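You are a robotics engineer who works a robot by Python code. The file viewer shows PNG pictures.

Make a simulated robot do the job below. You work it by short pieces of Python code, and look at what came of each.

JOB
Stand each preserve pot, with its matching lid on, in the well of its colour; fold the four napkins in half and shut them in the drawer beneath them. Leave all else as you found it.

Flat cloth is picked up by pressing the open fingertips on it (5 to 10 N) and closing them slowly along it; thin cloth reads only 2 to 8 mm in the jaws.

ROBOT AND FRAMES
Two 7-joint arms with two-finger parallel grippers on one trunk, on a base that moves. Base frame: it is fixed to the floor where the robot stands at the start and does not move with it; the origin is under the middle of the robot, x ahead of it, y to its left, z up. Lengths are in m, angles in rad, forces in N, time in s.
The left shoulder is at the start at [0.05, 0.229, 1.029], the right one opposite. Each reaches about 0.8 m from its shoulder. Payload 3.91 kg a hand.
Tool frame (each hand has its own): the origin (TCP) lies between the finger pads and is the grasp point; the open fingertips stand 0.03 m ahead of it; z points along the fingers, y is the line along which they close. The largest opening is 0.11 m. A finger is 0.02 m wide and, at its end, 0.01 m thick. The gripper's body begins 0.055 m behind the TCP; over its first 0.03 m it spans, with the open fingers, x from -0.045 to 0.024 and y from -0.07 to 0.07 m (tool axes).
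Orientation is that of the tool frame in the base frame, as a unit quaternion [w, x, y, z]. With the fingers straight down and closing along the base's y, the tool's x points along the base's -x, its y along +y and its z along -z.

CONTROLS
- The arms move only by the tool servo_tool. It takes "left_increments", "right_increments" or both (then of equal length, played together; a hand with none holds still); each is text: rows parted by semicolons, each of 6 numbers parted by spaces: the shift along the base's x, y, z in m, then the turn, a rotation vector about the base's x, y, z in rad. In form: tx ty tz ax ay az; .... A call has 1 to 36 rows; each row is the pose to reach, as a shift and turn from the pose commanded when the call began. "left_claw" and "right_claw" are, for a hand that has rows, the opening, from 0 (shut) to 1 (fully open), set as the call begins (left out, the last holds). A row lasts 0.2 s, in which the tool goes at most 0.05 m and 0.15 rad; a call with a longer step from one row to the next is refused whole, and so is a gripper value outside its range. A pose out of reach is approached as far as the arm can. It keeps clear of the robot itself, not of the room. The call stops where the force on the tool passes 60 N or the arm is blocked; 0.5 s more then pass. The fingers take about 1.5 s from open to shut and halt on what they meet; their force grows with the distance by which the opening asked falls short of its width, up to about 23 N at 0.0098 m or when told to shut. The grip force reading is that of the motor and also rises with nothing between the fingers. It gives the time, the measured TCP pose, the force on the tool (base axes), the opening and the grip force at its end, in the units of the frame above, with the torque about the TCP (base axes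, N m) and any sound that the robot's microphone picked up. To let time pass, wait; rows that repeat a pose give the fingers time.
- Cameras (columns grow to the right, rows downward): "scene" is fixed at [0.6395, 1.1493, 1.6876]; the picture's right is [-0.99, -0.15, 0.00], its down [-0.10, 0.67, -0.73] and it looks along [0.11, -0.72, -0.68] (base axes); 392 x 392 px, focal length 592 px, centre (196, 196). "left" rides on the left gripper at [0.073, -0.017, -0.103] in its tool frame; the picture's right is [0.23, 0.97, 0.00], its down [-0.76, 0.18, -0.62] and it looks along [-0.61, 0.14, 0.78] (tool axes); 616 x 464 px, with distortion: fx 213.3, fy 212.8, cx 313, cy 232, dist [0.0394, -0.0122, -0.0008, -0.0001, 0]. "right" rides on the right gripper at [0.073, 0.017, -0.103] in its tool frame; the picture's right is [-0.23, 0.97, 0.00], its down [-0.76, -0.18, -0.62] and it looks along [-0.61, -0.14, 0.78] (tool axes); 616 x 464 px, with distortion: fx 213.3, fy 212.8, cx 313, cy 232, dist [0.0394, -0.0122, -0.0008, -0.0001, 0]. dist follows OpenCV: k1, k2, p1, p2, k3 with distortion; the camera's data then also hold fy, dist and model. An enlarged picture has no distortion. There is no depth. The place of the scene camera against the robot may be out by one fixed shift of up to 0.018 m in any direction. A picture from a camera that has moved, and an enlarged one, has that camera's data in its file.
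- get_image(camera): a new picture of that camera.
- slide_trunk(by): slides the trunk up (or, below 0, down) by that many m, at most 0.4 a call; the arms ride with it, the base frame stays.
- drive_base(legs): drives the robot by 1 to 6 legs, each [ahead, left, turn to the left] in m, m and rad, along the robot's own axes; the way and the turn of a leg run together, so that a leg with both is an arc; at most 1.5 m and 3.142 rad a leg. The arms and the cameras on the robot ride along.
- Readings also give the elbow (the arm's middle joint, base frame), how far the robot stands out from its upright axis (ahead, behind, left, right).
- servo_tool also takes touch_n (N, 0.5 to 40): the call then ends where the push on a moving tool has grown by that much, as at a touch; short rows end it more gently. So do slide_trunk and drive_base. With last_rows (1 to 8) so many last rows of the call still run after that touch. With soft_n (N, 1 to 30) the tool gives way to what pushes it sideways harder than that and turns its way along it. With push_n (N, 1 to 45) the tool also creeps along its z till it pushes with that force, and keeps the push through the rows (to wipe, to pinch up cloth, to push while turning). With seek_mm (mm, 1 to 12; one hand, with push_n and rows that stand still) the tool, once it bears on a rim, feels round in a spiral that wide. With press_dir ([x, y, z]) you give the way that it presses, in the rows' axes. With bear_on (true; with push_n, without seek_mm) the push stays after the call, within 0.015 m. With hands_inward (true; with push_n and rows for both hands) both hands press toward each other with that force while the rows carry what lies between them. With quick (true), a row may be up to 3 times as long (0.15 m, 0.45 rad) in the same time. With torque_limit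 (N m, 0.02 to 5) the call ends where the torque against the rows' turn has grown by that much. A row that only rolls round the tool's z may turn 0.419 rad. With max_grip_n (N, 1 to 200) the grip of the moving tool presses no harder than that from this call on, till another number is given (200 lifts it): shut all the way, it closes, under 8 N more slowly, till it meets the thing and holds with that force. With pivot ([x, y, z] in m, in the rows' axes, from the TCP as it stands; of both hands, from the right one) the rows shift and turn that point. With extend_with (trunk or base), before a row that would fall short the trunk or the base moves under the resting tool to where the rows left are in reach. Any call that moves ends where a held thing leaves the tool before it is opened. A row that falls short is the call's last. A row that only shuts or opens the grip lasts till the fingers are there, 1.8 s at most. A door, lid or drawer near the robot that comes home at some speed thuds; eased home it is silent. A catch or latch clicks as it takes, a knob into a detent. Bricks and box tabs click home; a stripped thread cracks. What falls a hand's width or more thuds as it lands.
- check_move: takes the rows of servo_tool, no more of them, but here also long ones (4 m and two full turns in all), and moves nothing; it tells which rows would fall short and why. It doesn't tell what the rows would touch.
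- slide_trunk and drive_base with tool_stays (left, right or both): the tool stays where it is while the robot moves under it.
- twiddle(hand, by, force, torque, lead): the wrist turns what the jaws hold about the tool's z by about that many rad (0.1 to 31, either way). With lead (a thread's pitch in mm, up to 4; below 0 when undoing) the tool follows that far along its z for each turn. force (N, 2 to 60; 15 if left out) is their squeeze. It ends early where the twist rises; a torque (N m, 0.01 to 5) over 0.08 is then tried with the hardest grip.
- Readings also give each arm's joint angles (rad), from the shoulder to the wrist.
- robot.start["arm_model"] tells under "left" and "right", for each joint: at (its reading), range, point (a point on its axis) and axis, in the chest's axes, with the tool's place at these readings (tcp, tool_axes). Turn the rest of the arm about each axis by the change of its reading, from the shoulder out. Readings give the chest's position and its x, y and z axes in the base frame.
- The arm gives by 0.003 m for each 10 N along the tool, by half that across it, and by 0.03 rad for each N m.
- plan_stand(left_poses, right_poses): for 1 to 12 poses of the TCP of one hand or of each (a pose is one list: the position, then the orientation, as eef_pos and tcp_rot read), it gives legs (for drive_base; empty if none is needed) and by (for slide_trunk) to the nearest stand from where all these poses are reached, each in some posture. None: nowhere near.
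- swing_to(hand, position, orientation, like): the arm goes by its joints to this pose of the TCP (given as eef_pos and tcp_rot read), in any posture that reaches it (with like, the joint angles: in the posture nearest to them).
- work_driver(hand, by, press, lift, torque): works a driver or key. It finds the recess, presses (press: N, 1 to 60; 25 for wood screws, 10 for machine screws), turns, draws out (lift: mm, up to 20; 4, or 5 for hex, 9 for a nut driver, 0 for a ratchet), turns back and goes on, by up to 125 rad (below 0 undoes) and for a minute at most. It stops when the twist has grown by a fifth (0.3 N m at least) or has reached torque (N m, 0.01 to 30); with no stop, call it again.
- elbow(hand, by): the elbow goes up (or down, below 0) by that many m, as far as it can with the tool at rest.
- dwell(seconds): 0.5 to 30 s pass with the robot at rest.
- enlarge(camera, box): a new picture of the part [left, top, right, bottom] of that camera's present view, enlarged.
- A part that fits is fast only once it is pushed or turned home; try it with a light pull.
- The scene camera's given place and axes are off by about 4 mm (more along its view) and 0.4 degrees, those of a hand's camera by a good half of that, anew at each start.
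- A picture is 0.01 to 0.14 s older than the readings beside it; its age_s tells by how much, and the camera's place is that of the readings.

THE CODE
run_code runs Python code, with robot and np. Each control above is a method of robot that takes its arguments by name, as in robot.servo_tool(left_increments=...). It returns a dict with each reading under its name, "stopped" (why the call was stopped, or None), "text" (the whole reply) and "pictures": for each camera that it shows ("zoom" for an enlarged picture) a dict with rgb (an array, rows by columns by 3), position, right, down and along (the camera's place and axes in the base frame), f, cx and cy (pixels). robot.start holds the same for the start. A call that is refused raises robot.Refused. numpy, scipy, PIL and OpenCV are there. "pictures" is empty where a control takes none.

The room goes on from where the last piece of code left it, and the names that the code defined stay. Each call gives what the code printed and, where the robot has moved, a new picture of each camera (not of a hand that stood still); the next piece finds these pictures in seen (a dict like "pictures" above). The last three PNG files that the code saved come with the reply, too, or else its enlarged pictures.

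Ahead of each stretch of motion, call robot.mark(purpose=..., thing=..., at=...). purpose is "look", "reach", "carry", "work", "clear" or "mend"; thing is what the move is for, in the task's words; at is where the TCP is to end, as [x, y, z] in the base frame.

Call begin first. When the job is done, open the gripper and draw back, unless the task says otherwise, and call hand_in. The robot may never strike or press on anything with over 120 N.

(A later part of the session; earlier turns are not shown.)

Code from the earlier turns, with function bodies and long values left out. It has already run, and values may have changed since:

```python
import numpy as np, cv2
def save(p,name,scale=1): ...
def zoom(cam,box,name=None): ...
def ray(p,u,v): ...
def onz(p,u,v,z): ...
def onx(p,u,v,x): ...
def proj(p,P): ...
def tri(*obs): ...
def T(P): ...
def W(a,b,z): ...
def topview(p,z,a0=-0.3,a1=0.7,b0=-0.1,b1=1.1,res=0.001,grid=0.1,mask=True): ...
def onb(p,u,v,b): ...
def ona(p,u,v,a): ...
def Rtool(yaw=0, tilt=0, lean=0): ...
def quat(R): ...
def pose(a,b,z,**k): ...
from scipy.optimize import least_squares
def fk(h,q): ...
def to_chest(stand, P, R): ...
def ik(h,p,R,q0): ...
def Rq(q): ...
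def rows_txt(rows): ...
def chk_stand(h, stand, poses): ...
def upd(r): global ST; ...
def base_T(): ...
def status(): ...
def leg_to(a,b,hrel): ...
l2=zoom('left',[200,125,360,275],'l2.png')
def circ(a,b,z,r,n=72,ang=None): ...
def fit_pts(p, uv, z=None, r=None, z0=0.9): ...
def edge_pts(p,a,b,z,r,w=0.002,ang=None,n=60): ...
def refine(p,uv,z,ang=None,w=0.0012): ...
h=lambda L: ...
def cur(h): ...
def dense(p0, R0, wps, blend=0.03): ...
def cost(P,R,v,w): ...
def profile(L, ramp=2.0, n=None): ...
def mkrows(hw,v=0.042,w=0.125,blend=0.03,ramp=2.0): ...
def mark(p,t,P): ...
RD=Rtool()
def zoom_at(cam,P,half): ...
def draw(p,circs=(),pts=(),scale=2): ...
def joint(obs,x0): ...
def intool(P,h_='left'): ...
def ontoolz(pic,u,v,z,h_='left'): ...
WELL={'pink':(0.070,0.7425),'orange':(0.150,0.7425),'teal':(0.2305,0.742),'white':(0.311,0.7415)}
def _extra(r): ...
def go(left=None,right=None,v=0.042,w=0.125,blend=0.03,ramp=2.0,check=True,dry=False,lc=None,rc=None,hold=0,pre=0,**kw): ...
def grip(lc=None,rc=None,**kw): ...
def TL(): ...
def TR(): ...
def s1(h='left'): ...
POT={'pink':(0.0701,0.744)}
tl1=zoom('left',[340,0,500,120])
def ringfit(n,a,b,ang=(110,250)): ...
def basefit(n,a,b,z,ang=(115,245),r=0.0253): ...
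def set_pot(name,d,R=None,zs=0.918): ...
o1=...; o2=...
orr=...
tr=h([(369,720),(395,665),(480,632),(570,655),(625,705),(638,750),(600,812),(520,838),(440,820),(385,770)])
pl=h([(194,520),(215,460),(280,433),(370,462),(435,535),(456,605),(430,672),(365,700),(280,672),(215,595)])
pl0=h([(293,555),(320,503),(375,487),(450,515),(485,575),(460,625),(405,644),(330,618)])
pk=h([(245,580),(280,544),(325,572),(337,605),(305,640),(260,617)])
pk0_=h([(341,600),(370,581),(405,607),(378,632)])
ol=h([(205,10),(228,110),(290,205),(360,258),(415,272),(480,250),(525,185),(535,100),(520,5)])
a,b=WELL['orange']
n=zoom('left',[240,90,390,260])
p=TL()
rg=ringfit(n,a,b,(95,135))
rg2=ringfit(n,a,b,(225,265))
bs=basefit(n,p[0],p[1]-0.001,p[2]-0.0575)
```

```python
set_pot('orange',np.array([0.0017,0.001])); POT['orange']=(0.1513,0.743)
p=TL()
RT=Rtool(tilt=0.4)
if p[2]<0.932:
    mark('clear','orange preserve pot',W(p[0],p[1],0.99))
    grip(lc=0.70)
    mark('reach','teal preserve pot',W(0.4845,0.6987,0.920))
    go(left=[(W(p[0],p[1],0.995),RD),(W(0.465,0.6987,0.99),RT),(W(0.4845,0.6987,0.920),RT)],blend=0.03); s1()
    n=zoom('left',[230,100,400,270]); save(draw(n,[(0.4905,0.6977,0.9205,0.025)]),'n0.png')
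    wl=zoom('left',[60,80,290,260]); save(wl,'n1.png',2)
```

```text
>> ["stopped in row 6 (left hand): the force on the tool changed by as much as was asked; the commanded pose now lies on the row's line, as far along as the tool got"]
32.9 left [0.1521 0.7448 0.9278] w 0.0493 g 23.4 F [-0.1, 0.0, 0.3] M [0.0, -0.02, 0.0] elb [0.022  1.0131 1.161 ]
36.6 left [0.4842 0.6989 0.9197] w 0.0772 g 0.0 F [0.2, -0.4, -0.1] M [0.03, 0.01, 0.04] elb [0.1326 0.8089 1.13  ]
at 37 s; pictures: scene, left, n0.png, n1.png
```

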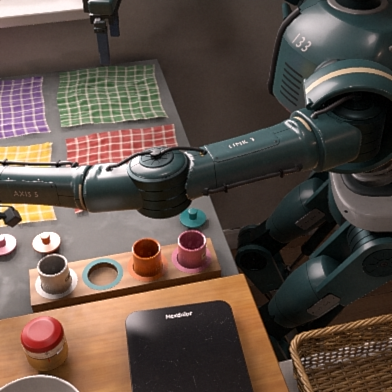

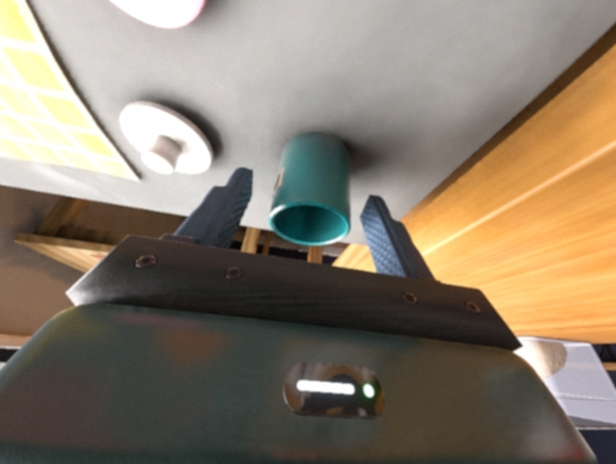

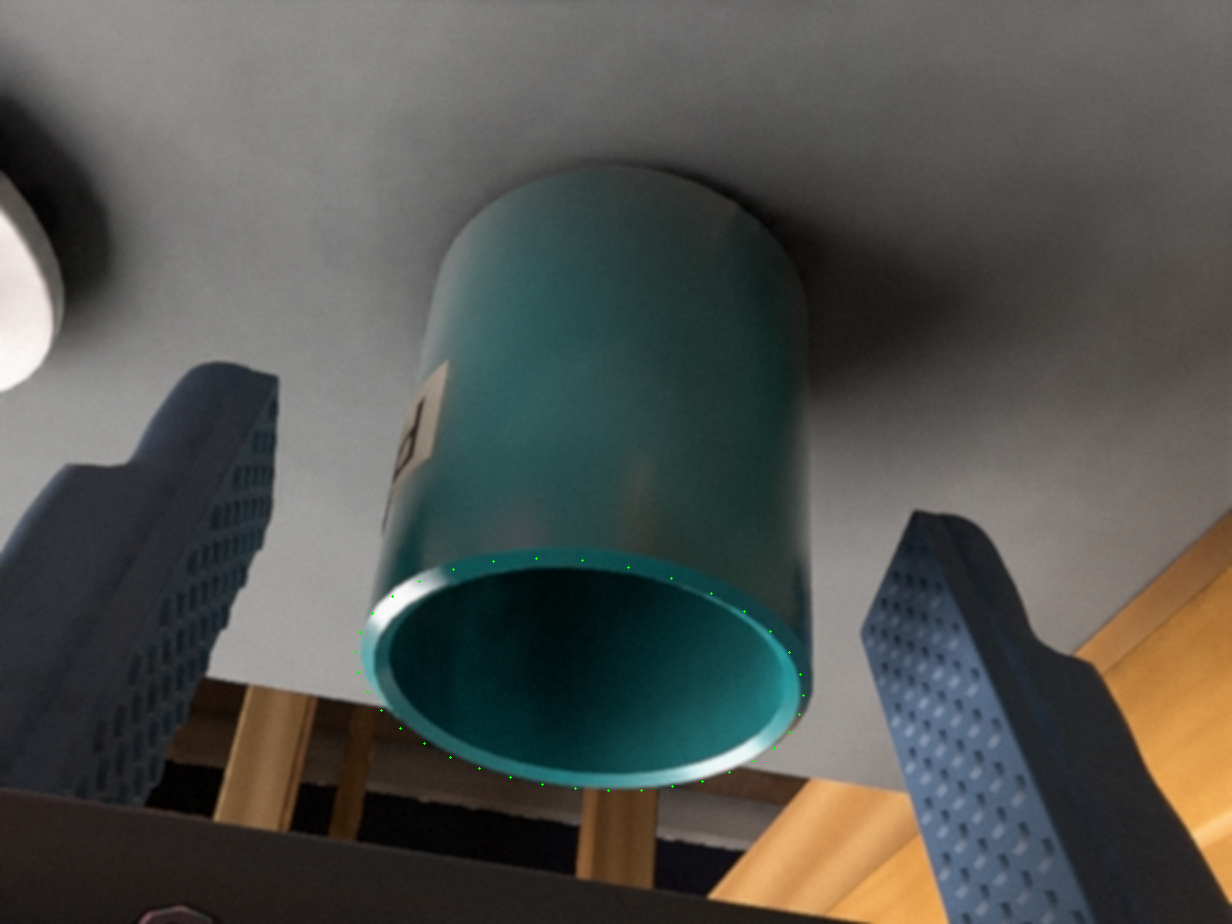

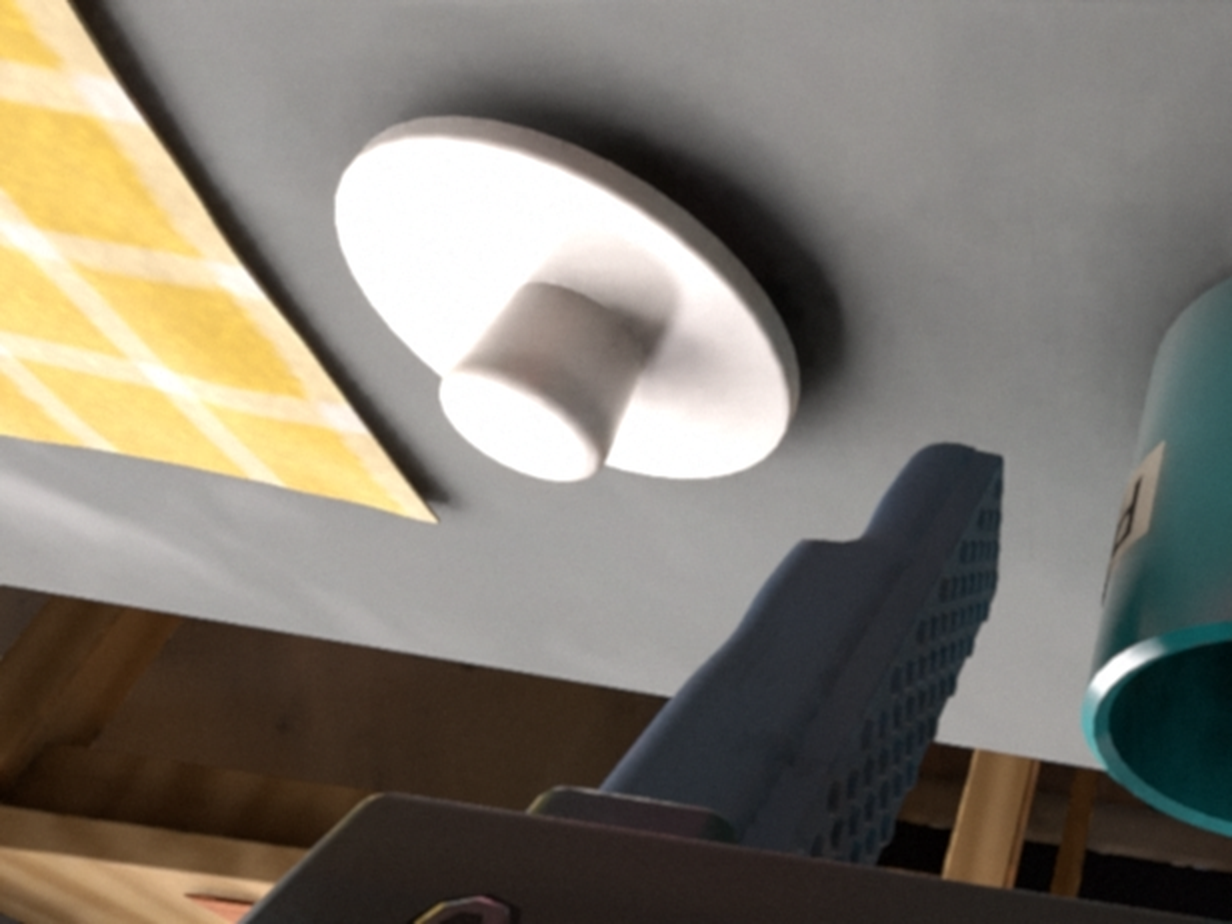

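```python
wlp=h([(335,210),(355,165),(420,137),(520,150),(640,210),(740,300),(790,390),(770,455),(690,479),(620,471),(430,360),(365,285)])
print('white lid',fit_pts(wl,wlp,r=0.0258,z0=0.875))
print('white knob',fit_pts(wl,h([(440,395),(470,370),(540,392),(598,455),(565,481),(490,455)]),r=0.008,z0=0.89))
print('teal lid',fit_pts(tl1,h([(325,5),(235,190),(195,400),(225,590),(330,725),(480,772),(660,725),(850,540),(950,330),(980,130),(965,10)]),r=0.0258,z0=0.875))
print('teal knob',fit_pts(tl1,h([(548,380),(575,250),(650,160),(730,128),(805,170),(832,260),(800,385),(720,480),(630,509),(570,470)]),r=0.008,z0=0.89))
print('pink lid',fit_pts(o2,pl,r=0.0258,z0=0.875),'orange lid',fit_pts(o2,ol,r=0.0258,z0=0.875))
print('teal base',basefit(n,0.4905,0.6977,0.8645))
grip(lc=0.0); s1()
a,b=WELL['teal']; off=0.0055
mark('carry','teal preserve pot',W(a-off,b+0.002,0.93))
go(left=[(W(0.475,0.6987,1.015),RT),(W(a-off,b+0.002,1.015),RT),(W(a-off,b+0.002,0.951),RT)],blend=0.02); s1()
n=zoom('left',[230,80,400,260]); p=TL()
rg=ringfit(n,a,b,(95,135)); rg2=ringfit(n,a,b,(225,265)); bs=basefit(n,p[0]+off,p[1]-0.001,p[2]-0.0555); print(rg,rg2,bs)
save(draw(n,[(a,b,0.883,0.036),tuple(bs[0])+(p[2]-0.0555,0.025),tuple(bs[0])+(p[2]-0.0005,0.025)]),'n1.png')
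```

```text
white lid (array([0.495 , 0.6   , 0.8747]), 0.00018403915040620875)
white knob (array([0.4852, 0.6066, 0.8997]), 0.00013886833790431683)
teal lid (array([0.0404, 0.6344, 0.8719]), 6.557026897555801e-05)
teal knob (array([0.0414, 0.6317, 0.8977]), 0.0001299307077431075)
pink lid (array([0.4057, 0.616 , 0.8742]), 0.0002473514654282218) orange lid (array([0.3246, 0.6298, 0.8752]), 9.950086529686084e-05)
teal base (array([0.4899, 0.6977]), np.float64(0.0001090200394344154), 45)
37.8 left [0.4841 0.6991 0.9198] w 0.0493 g 22.7 F [-0.1, -0.4, -0.3] M [0.05, -0.02, 0.04] elb [0.1326 0.8089 1.13  ]
40.7 left [0.2248 0.744  0.9517] w 0.0493 g 22.8 F [-0.1, -0.6, -0.8] M [0.06, -0.01, 0.05] elb [0.0221 1.0133 1.1659]
(array([0.2307, 0.7422]), np.float64(7.319706409883789e-05), 60) (array([0.231 , 0.7424]), np.float64(2.3494043633744827e-05), 60) (array([0.231 , 0.7417]), np.float64(5.538249369081358e-05), 59)
at 41 s; pictures: scene, left, n1.png
```

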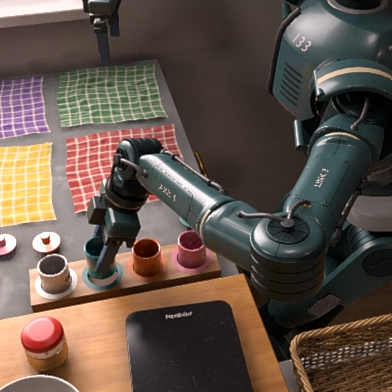

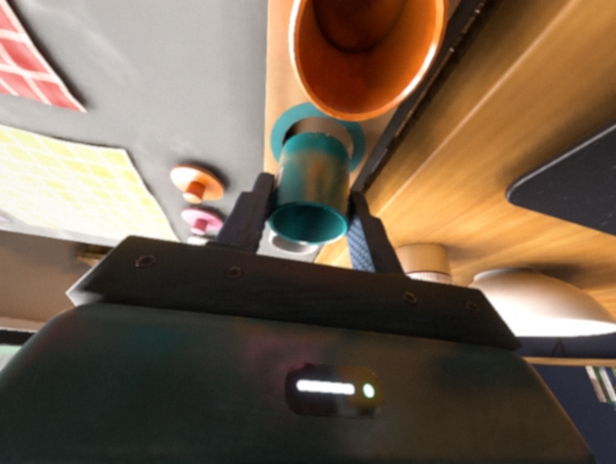

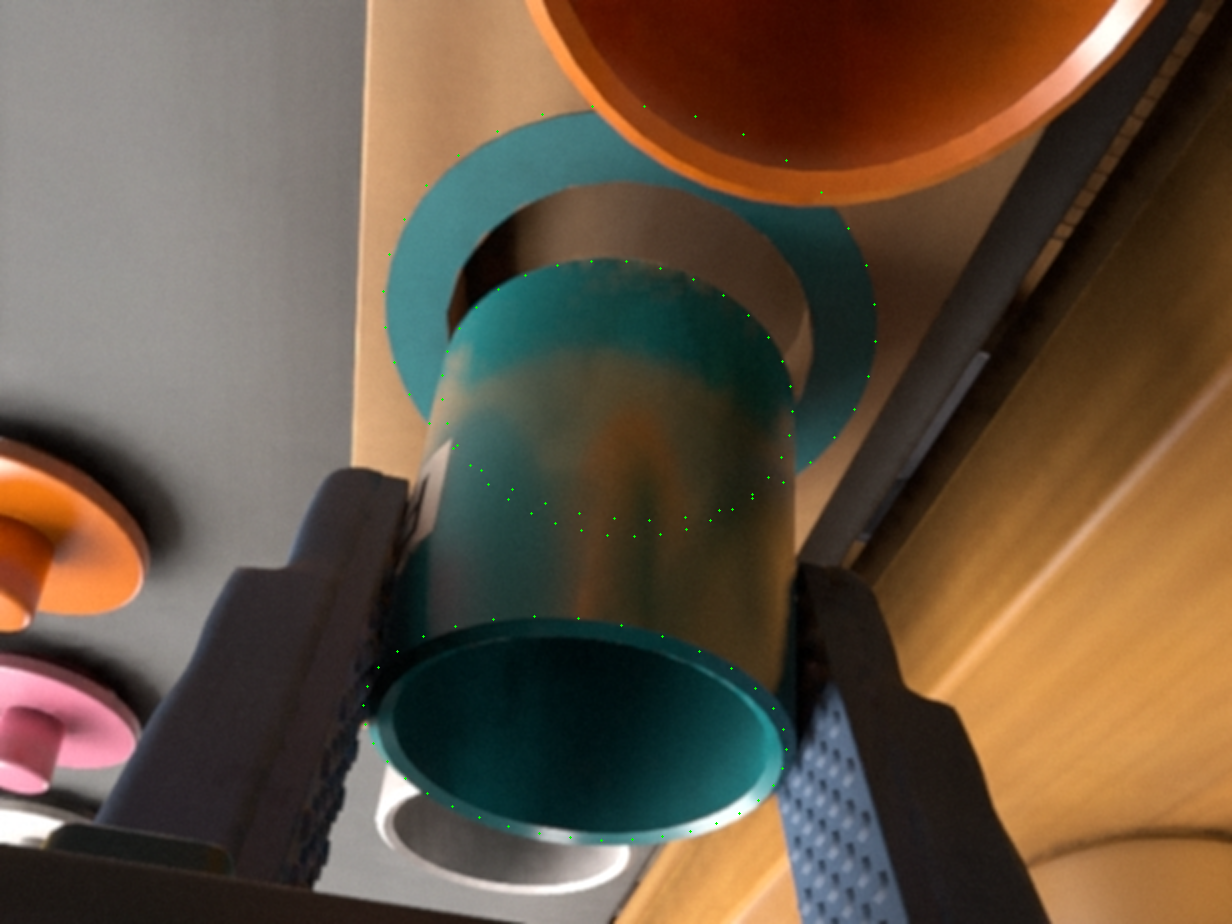

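```python
set_pot('teal',np.array([0.0,0.0005]),R=RT); POT['teal']=(0.231,0.7423)
p=TL()
if p[2]<0.932:
    mark('clear','teal preserve pot',W(p[0]-0.01,p[1],0.99))
    grip(lc=0.66)
    mark('reach','teal lid',W(0.041,0.634,0.908))
    go(left=[(W(p[0]-0.015,p[1],0.99),RT),(W(0.041,0.634,0.985),RD),(W(0.041,0.634,0.94),RD)],blend=0.025); s1()
    n=zoom('left',[240,90,390,240]); save(draw(n,[(0.041,0.633,0.874,0.0258),(0.041,0.633,0.891,0.0085)]),'n0.png')
```

```text
>> ["stopped in row 6 (left hand): the force on the tool changed by as much as was asked; the commanded pose now lies on the row's line, as far along as the tool got"]
42.6 left [0.2252 0.7443 0.9265] w 0.0493 g 22.9 F [-0.3, -0.3, 0.3] M [0.03, -0.02, 0.04] elb [0.0253 1.0106 1.158 ]
45.8 left [0.041  0.6339 0.9396] w 0.0724 g 0.0 F [0.1, -0.2, 0.3] M [0.03, 0.01, 0.0] elb [0.0935 0.9264 1.175 ]
at 46 s; pictures: scene, left, n0.png
```

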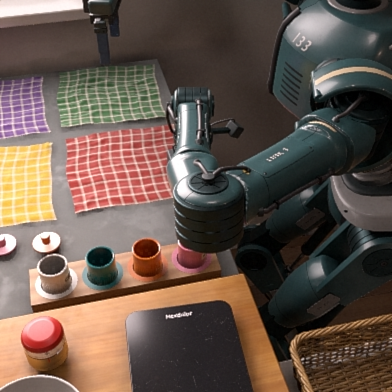

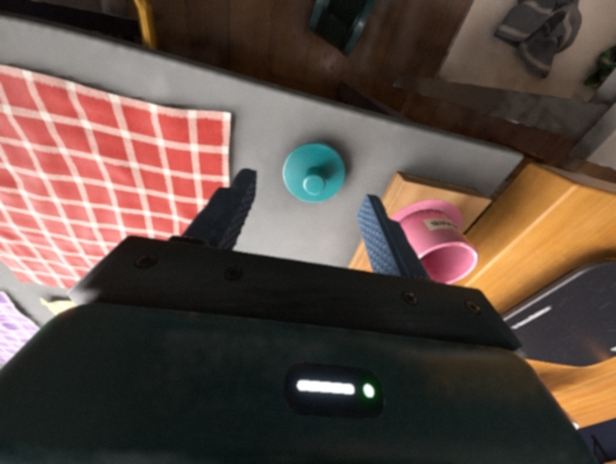

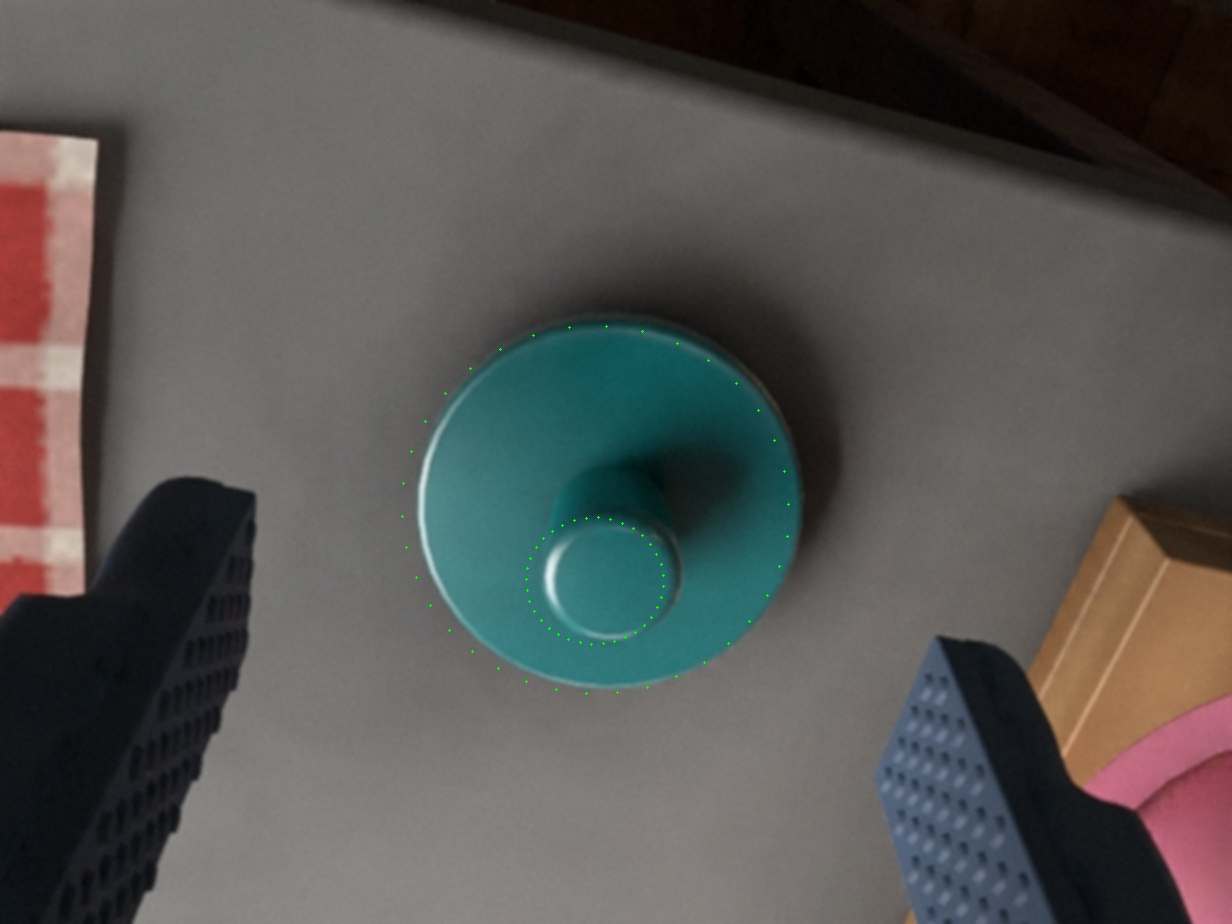

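```python
print(fit_pts(n,h([(418,500),(460,390),(540,333),(615,322),(720,355),(785,440),(800,510),(760,615),(680,675),(605,688),(500,655),(440,585)]),r=0.0258,z0=0.874))
mark('reach','teal lid',W(0.0402,0.636,0.9075))
go(left=[(W(0.0402,0.636,0.9075),RD)],v=0.02,lc=0.35); s1()
grip(lc=0.0); s1()
a,b=POT['teal']
mark('carry','teal lid',W(a,b+0.0012,0.965))
go(left=[(W(0.0402,0.636,1.0),RD),(W(a,b+0.0012,1.005),RD),(W(a,b+0.0012,0.985),RD)],blend=0.02); s1()
n=zoom('left',[240,90,390,260]); p=TL()
save(draw(n,[(a,b,0.883,0.036),(a,b,0.9275,0.025),(p[0],p[1]-0.0012,p[2]-0.034,0.0258)]),'n1.png')
```

```text
(array([0.0409, 0.6349, 0.8717]), 0.00010047380977360083)
46.8 left [0.0411 0.636  0.9079] w 0.0384 g 0.2 F [-0.1, 0.1, 0.3] M [-0.02, -0.01, 0.0] elb [0.0953 0.9259 1.158 ]
47.6 left [0.0411 0.636  0.9079] w 0.0163 g 23.1 F [0.0, 0.3, 0.3] M [-0.02, -0.02, 0.01] elb [0.0953 0.9259 1.158 ]
50.1 left [0.2307 0.7433 0.9852] w 0.0163 g 23.5 F [-0.2, 0.2, -0.6] M [-0.03, -0.03, 0.0] elb [0.0511 0.9839 1.179 ]
at 50 s; pictures: scene, left, n1.png
```

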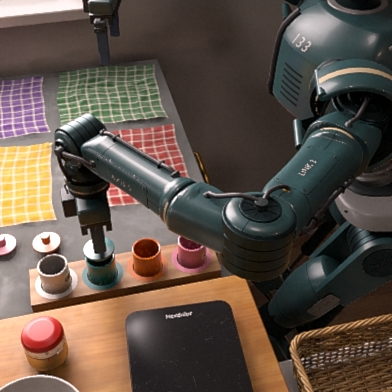

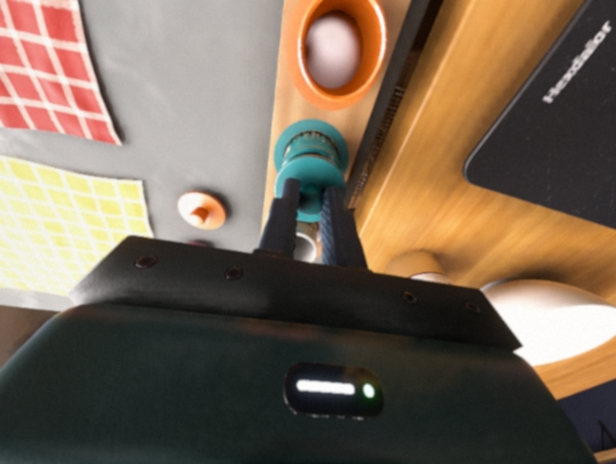

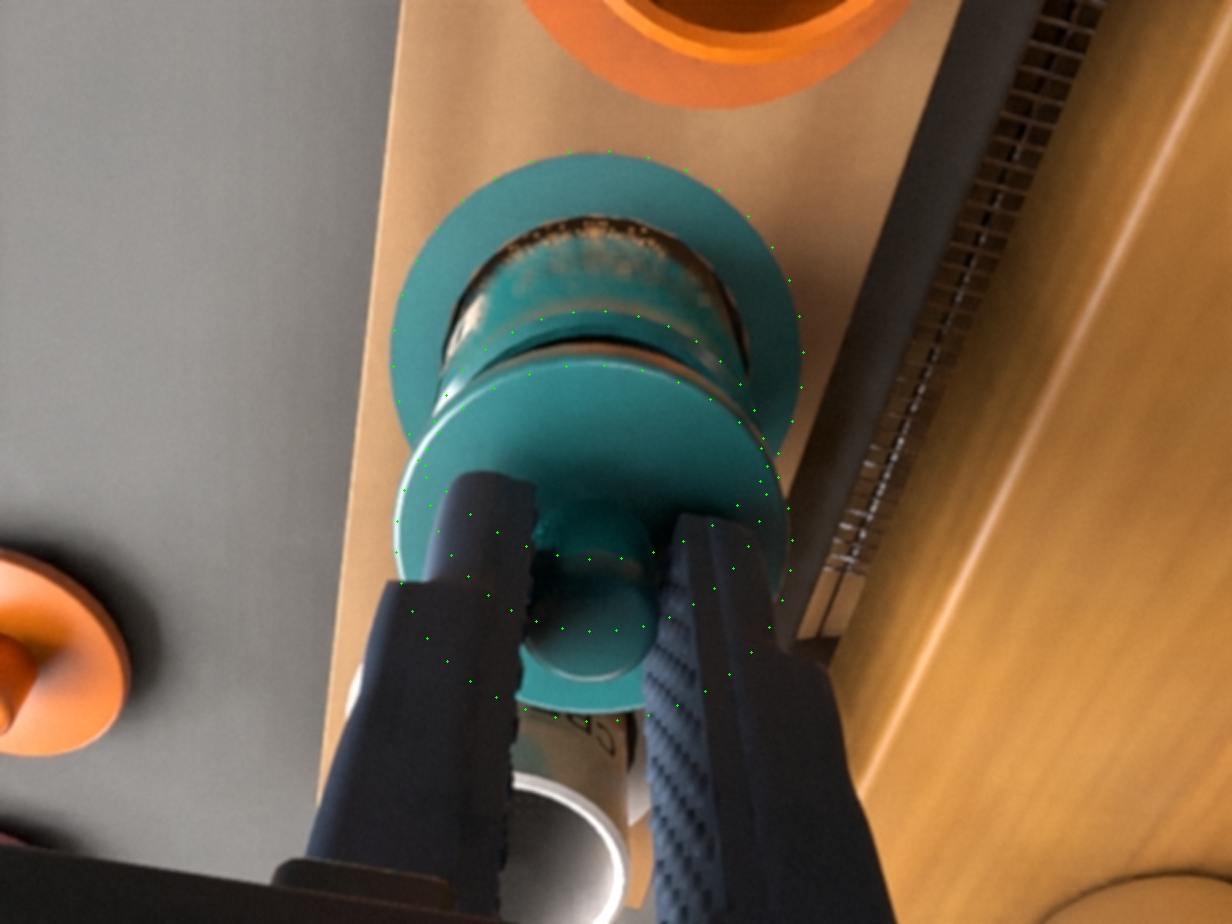

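```python
def set_lid(d,R=None,zs=0.955,touch=8):
    R=R or RD
    p=TL(); a,b=p[0]+d[0],p[1]+d[1]
    go(left=[(W(a,b,p[2]-0.006),R),(W(a,b,zs),R)],v=0.006,blend=0.002,ramp=1,touch_n=touch); s1()
set_lid((0.0003,0.0003))
n=zoom('left',[255,110,375,230]); save(n,'n1.png',2)
sz=zoom('scene',[68,225,133,290],'n0.png')
```

```text
>> ["stopped in row 7 (left hand): the force on the tool changed by as much as was asked; the commanded pose now lies on the row's line, as far along as the tool got"]
51.9 left [0.2308 0.7435 0.9671] w 0.0163 g 22.9 F [-0.1, -0.2, 1.4] M [-0.01, -0.01, 0.0] elb [0.0504 0.985  1.1719]
at 52 s; pictures: scene, left, n1.png, n0.png
```

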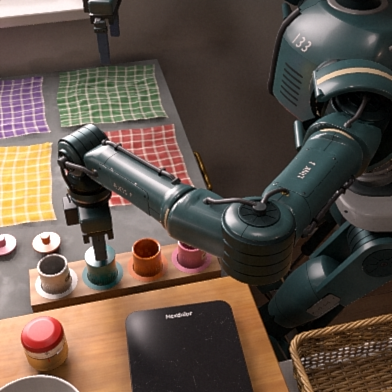

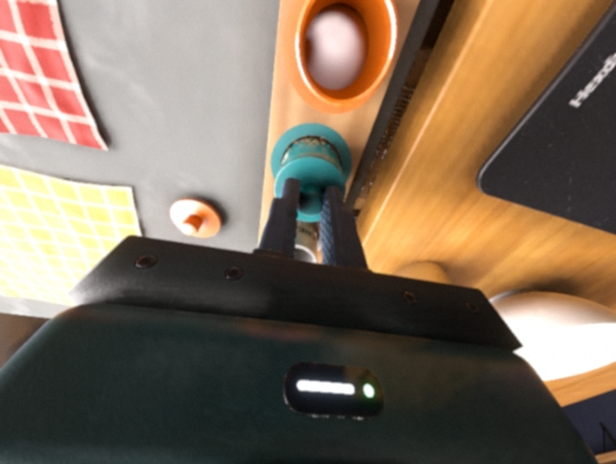

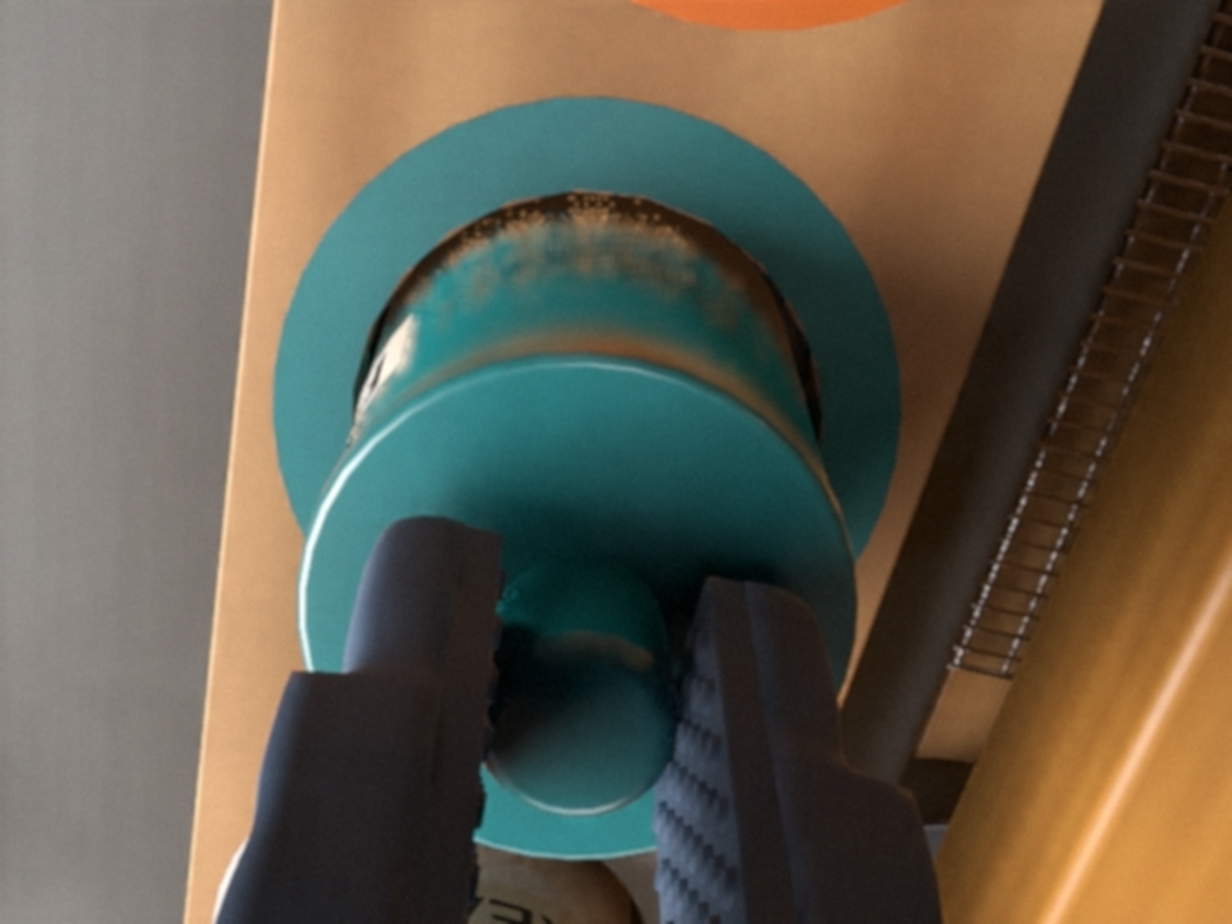

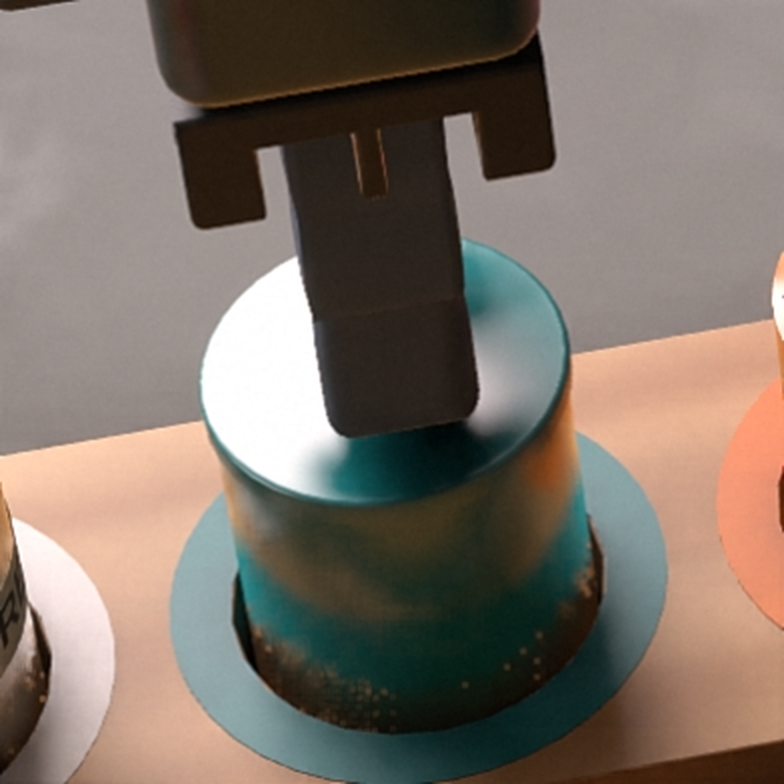

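```python
top=h([(355,165),(420,137),(520,150),(640,210),(740,300),(790,390)]); bot=h([(385,133),(440,116),(530,129),(650,185),(745,265),(795,355)])
def fitz(p,uv,a,b,r):
    return least_squares(lambda z:[np.hypot(*(T(onz(p,u,v,z[0]))[:2]-[a,b]))-r for u,v in uv],[0.88]).x
print('disc top/bottom',fitz(wl,top,0.495,0.6,0.0258),fitz(wl,bot,0.495,0.6,0.0258))
sz2=zoom('scene',[25,215,175,305],'n0.png')
lid=h([(201,378),(235,298),(290,260),(470,241),(545,280),(570,345),(545,430),(470,487),(380,505),(290,492),(225,445)])
rng=h([(170,620),(220,495),(590,437),(650,495),(667,565),(620,680),(510,762),(270,765),(195,700)])
x,_=fit_pts(sz,rng,z=0.883); print('ring',x)
print('lid',[fit_pts(sz,lid,z=z) for z in(0.929,0.932)])
sz3=zoom('scene',[22,235,87,300],'n1.png')
```

```text
disc top/bottom [0.8748] [0.8706]
ring [0.2421 0.7572 0.036 ]
lid [(array([0.2413, 0.7552, 0.0259]), 0.0002926276948955475), (array([0.2413, 0.7579, 0.0258]), 0.00029173795511967457)]
at 52 s; pictures: n0.png, n1.png
```

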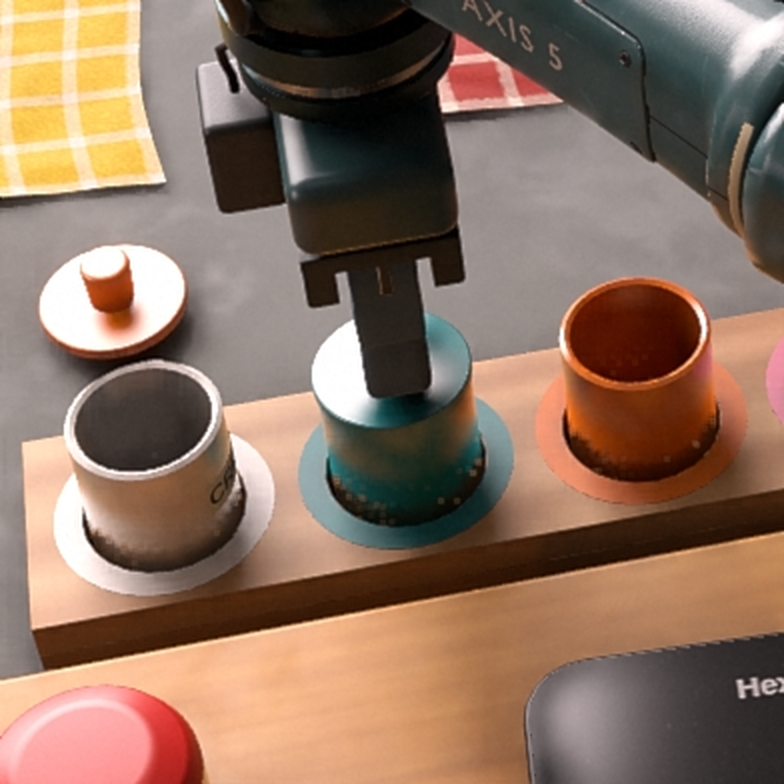

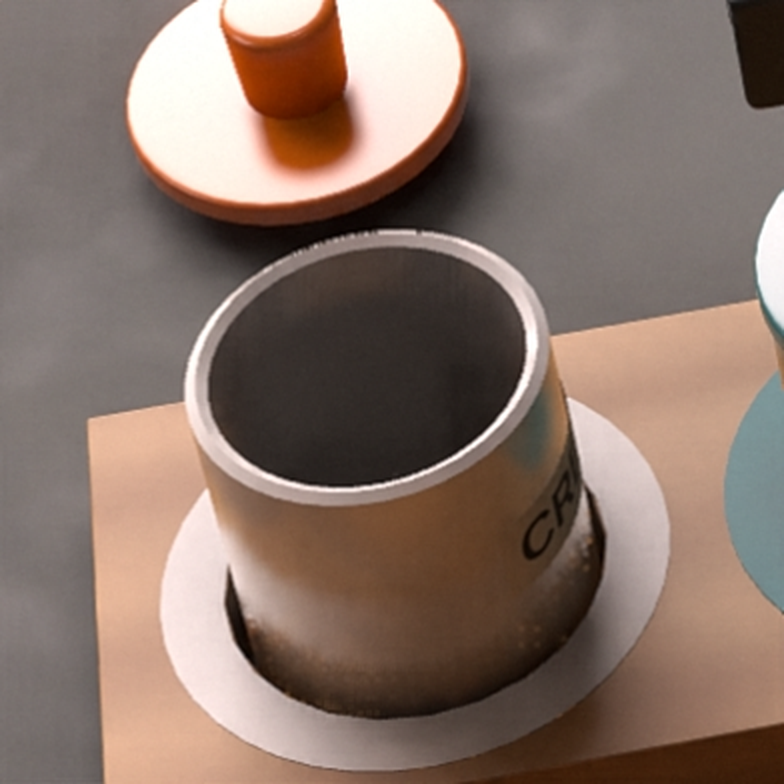

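```python
rngw=h([(160,600),(205,493),(572,398),(645,455),(670,535),(620,665),(510,745),(370,771),(250,745),(182,680)])
xw,_=fit_pts(sz3,rngw,z=0.883)
rimw=h([(184,390),(215,310),(300,248),(395,230),(490,250),(545,315),(535,405),(450,478),(340,505),(245,485)])
print(xw,'bare rim z',fitz(sz3,rimw,xw[0],xw[1],0.025),'lid z',fitz(sz,lid,x[0],x[1],0.0258))
```

```text
[0.3219 0.757  0.036 ] bare rim z [0.9276] lid z [0.9312]
at 52 s; pictures: none, as the robot has not moved
```

```python
def leave_to(name_old,name_new,a,b,R=None,z=0.9075,Rold=None,zh=1.0):
    R=R or RD; Rold=Rold or RD; p=TL()
    mark('clear',name_old,W(p[0],p[1],zh))
    grip(lc=0.36)
    mark('reach',name_new,W(a,b,z))
    go(left=[(W(p[0],p[1],zh),Rold),(W(a,b,zh-0.02),R),(W(a,b,z),R)],blend=0.025); s1()
leave_to('teal lid','orange lid',0.3247,0.631)
n=zoom('left',[255,120,375,240]); save(draw(n,[(0.3246,0.6298,0.8735,0.0258)]),'n0.png')
```

```text
54.6 left [0.3255 0.6304 0.9064] w 0.0394 g 0.1 F [-0.2, -0.1, 0.0] M [0.01, -0.02, 0.0] elb [0.1256 0.8496 1.1451]
at 55 s; pictures: scene, left, n0.png
```

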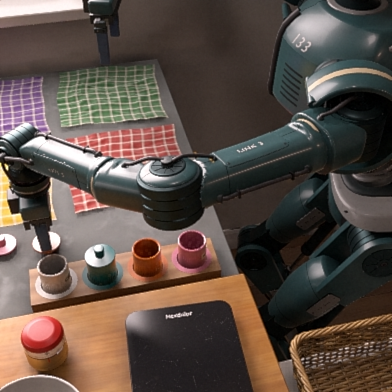

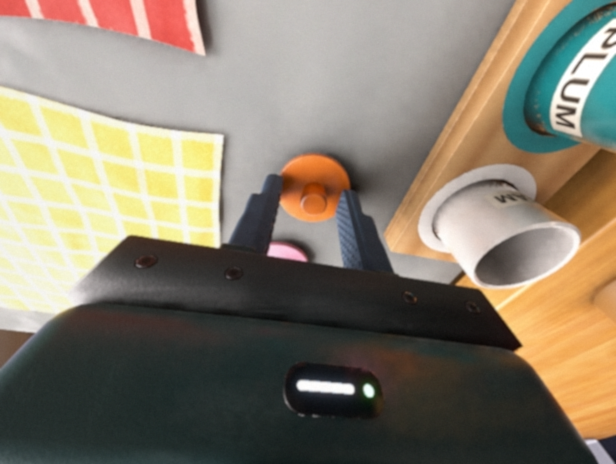

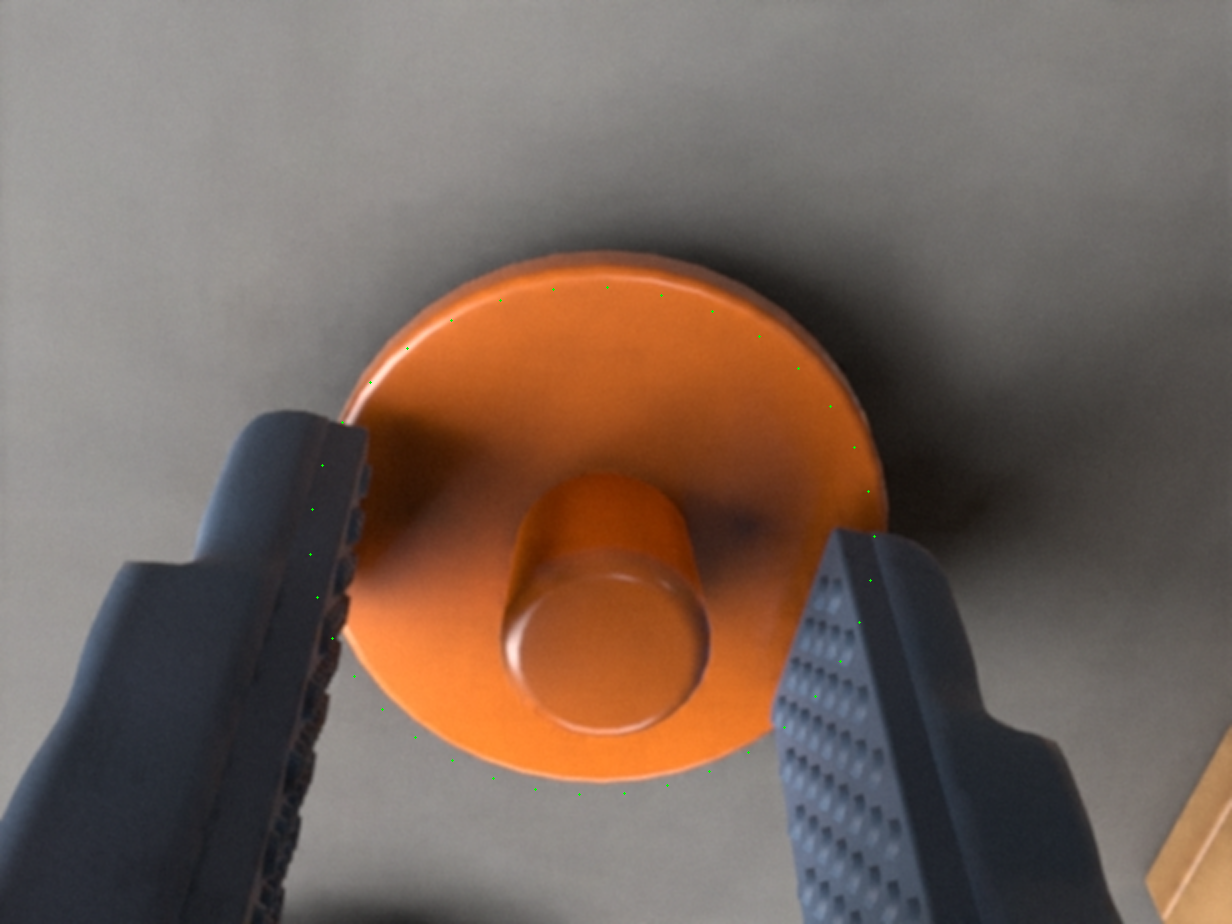

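```python
x,_=fit_pts(n,h([(350,410),(440,315),(530,275),(610,265),(720,290),(830,375),(882,490),(740,745),(600,782),(460,750),(375,680)]),r=0.0258,z0=0.874); print(x,_)
grip(lc=0.0); s1(); p=TL(); offa=x[0]-p[0]; dz=p[2]-x[2]; print(offa,dz)
a,b=POT['orange']
mark('carry','orange lid',W(a-offa,b+0.0015,0.966))
go(left=[(W(p[0],p[1],1.01),RD),(W(a-offa,b+0.0015,1.015),RD),(W(a-offa,b+0.0015,0.985),RD)],blend=0.02); s1()
n=zoom('left',[255,110,375,230]); p=TL()
save(draw(n,[(a,b,0.883,0.036),(a,b,0.9275,0.025),(p[0]+offa,p[1]-0.0015,p[2]-dz,0.0258)]),'n1.png')
```

```text
[0.323  0.6303 0.8734] 0.00011054924487874374
55.4 left [0.3257 0.6312 0.9073] w 0.0163 g 22.5 F [0.0, 0.5, 0.7] M [0.01, 0.01, 0.0] elb [0.1256 0.8496 1.1451]
-0.002729932638362631 0.03385135587280952
57.9 left [0.1535 0.7442 0.9849] w 0.0163 g 23.6 F [0.0, 0.0, 0.0] M [0.0, 0.0, 0.0] elb [0.0211 1.0135 1.1723]
at 58 s; pictures: scene, left, n1.png
```

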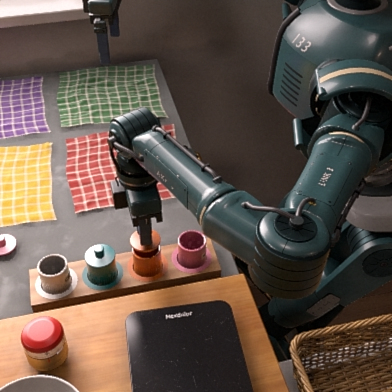

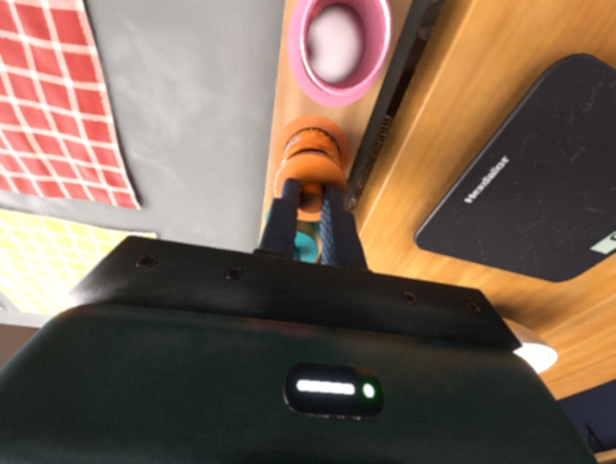

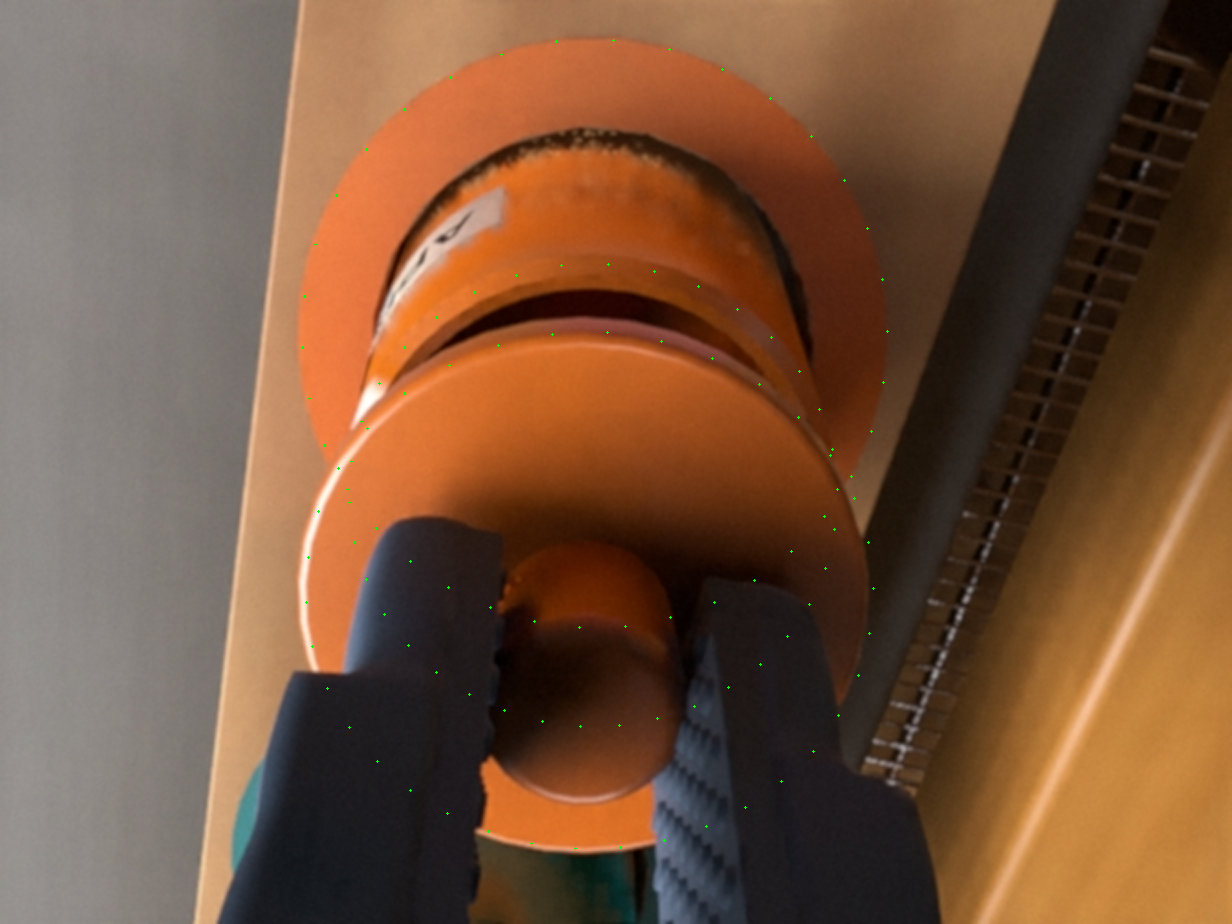

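```python
set_lid((-0.0002,0.0004))
p=TL()
for t in (0,0.06):
    R=Rtool(tilt=t)
    go(left=[(W(p[0],p[1],1.0),RD),(W(0.406-0.022*t,0.6168,0.975),R),(W(0.406-0.022*t,0.6168,0.9075),R)],dry=True)
    go(left=[(W(p[0],p[1],1.0),RD),(W(0.07,0.745,1.0),R),(W(0.07,0.745,0.965),R)],dry=True)
```

```text
>> ["stopped in row 6 (left hand): the force on the tool changed by as much as was asked; the commanded pose now lies on the row's line, as far along as the tool got"]
59.7 left [0.1535 0.744  0.9656] w 0.0163 g 22.9 F [-0.2, 0.0, 1.1] M [0.01, -0.01, 0.0] elb [0.0201 1.014  1.1659]
11 every row is in reach
6 every row is in reach
11 every row is in reach
6 every row is in reach
at 60 s; pictures: scene, left
```

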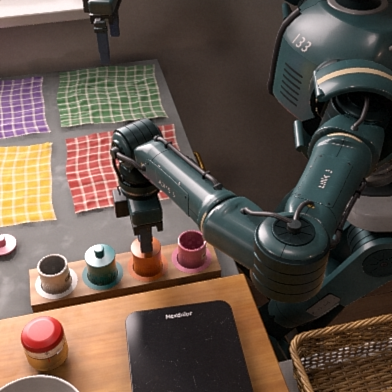

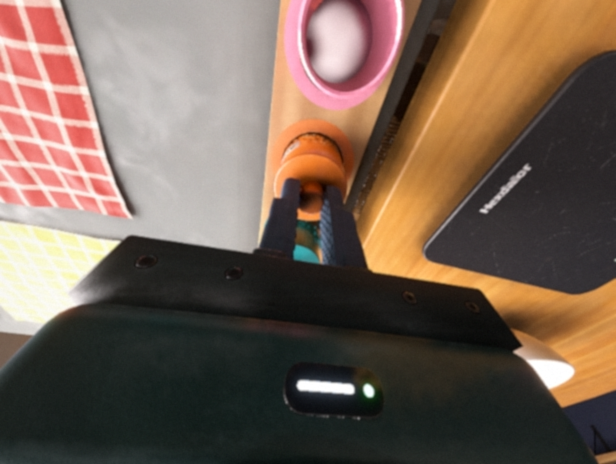

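```python
RP=Rtool(tilt=0.04)
leave_to('orange lid','pink lid',0.4045,0.6172,R=RP)
n=zoom('left',[255,120,375,240]); save(draw(n,[(0.4057,0.616,0.8735,0.0258)]),'n0.png')
```

```text
63.0 left [0.4038 0.6172 0.9073] w 0.0391 g 0.1 F [-0.1, 0.0, 0.0] M [0.01, -0.01, 0.0] elb [0.1346 0.7583 1.1319]
at 63 s; pictures: scene, left, n0.png
```

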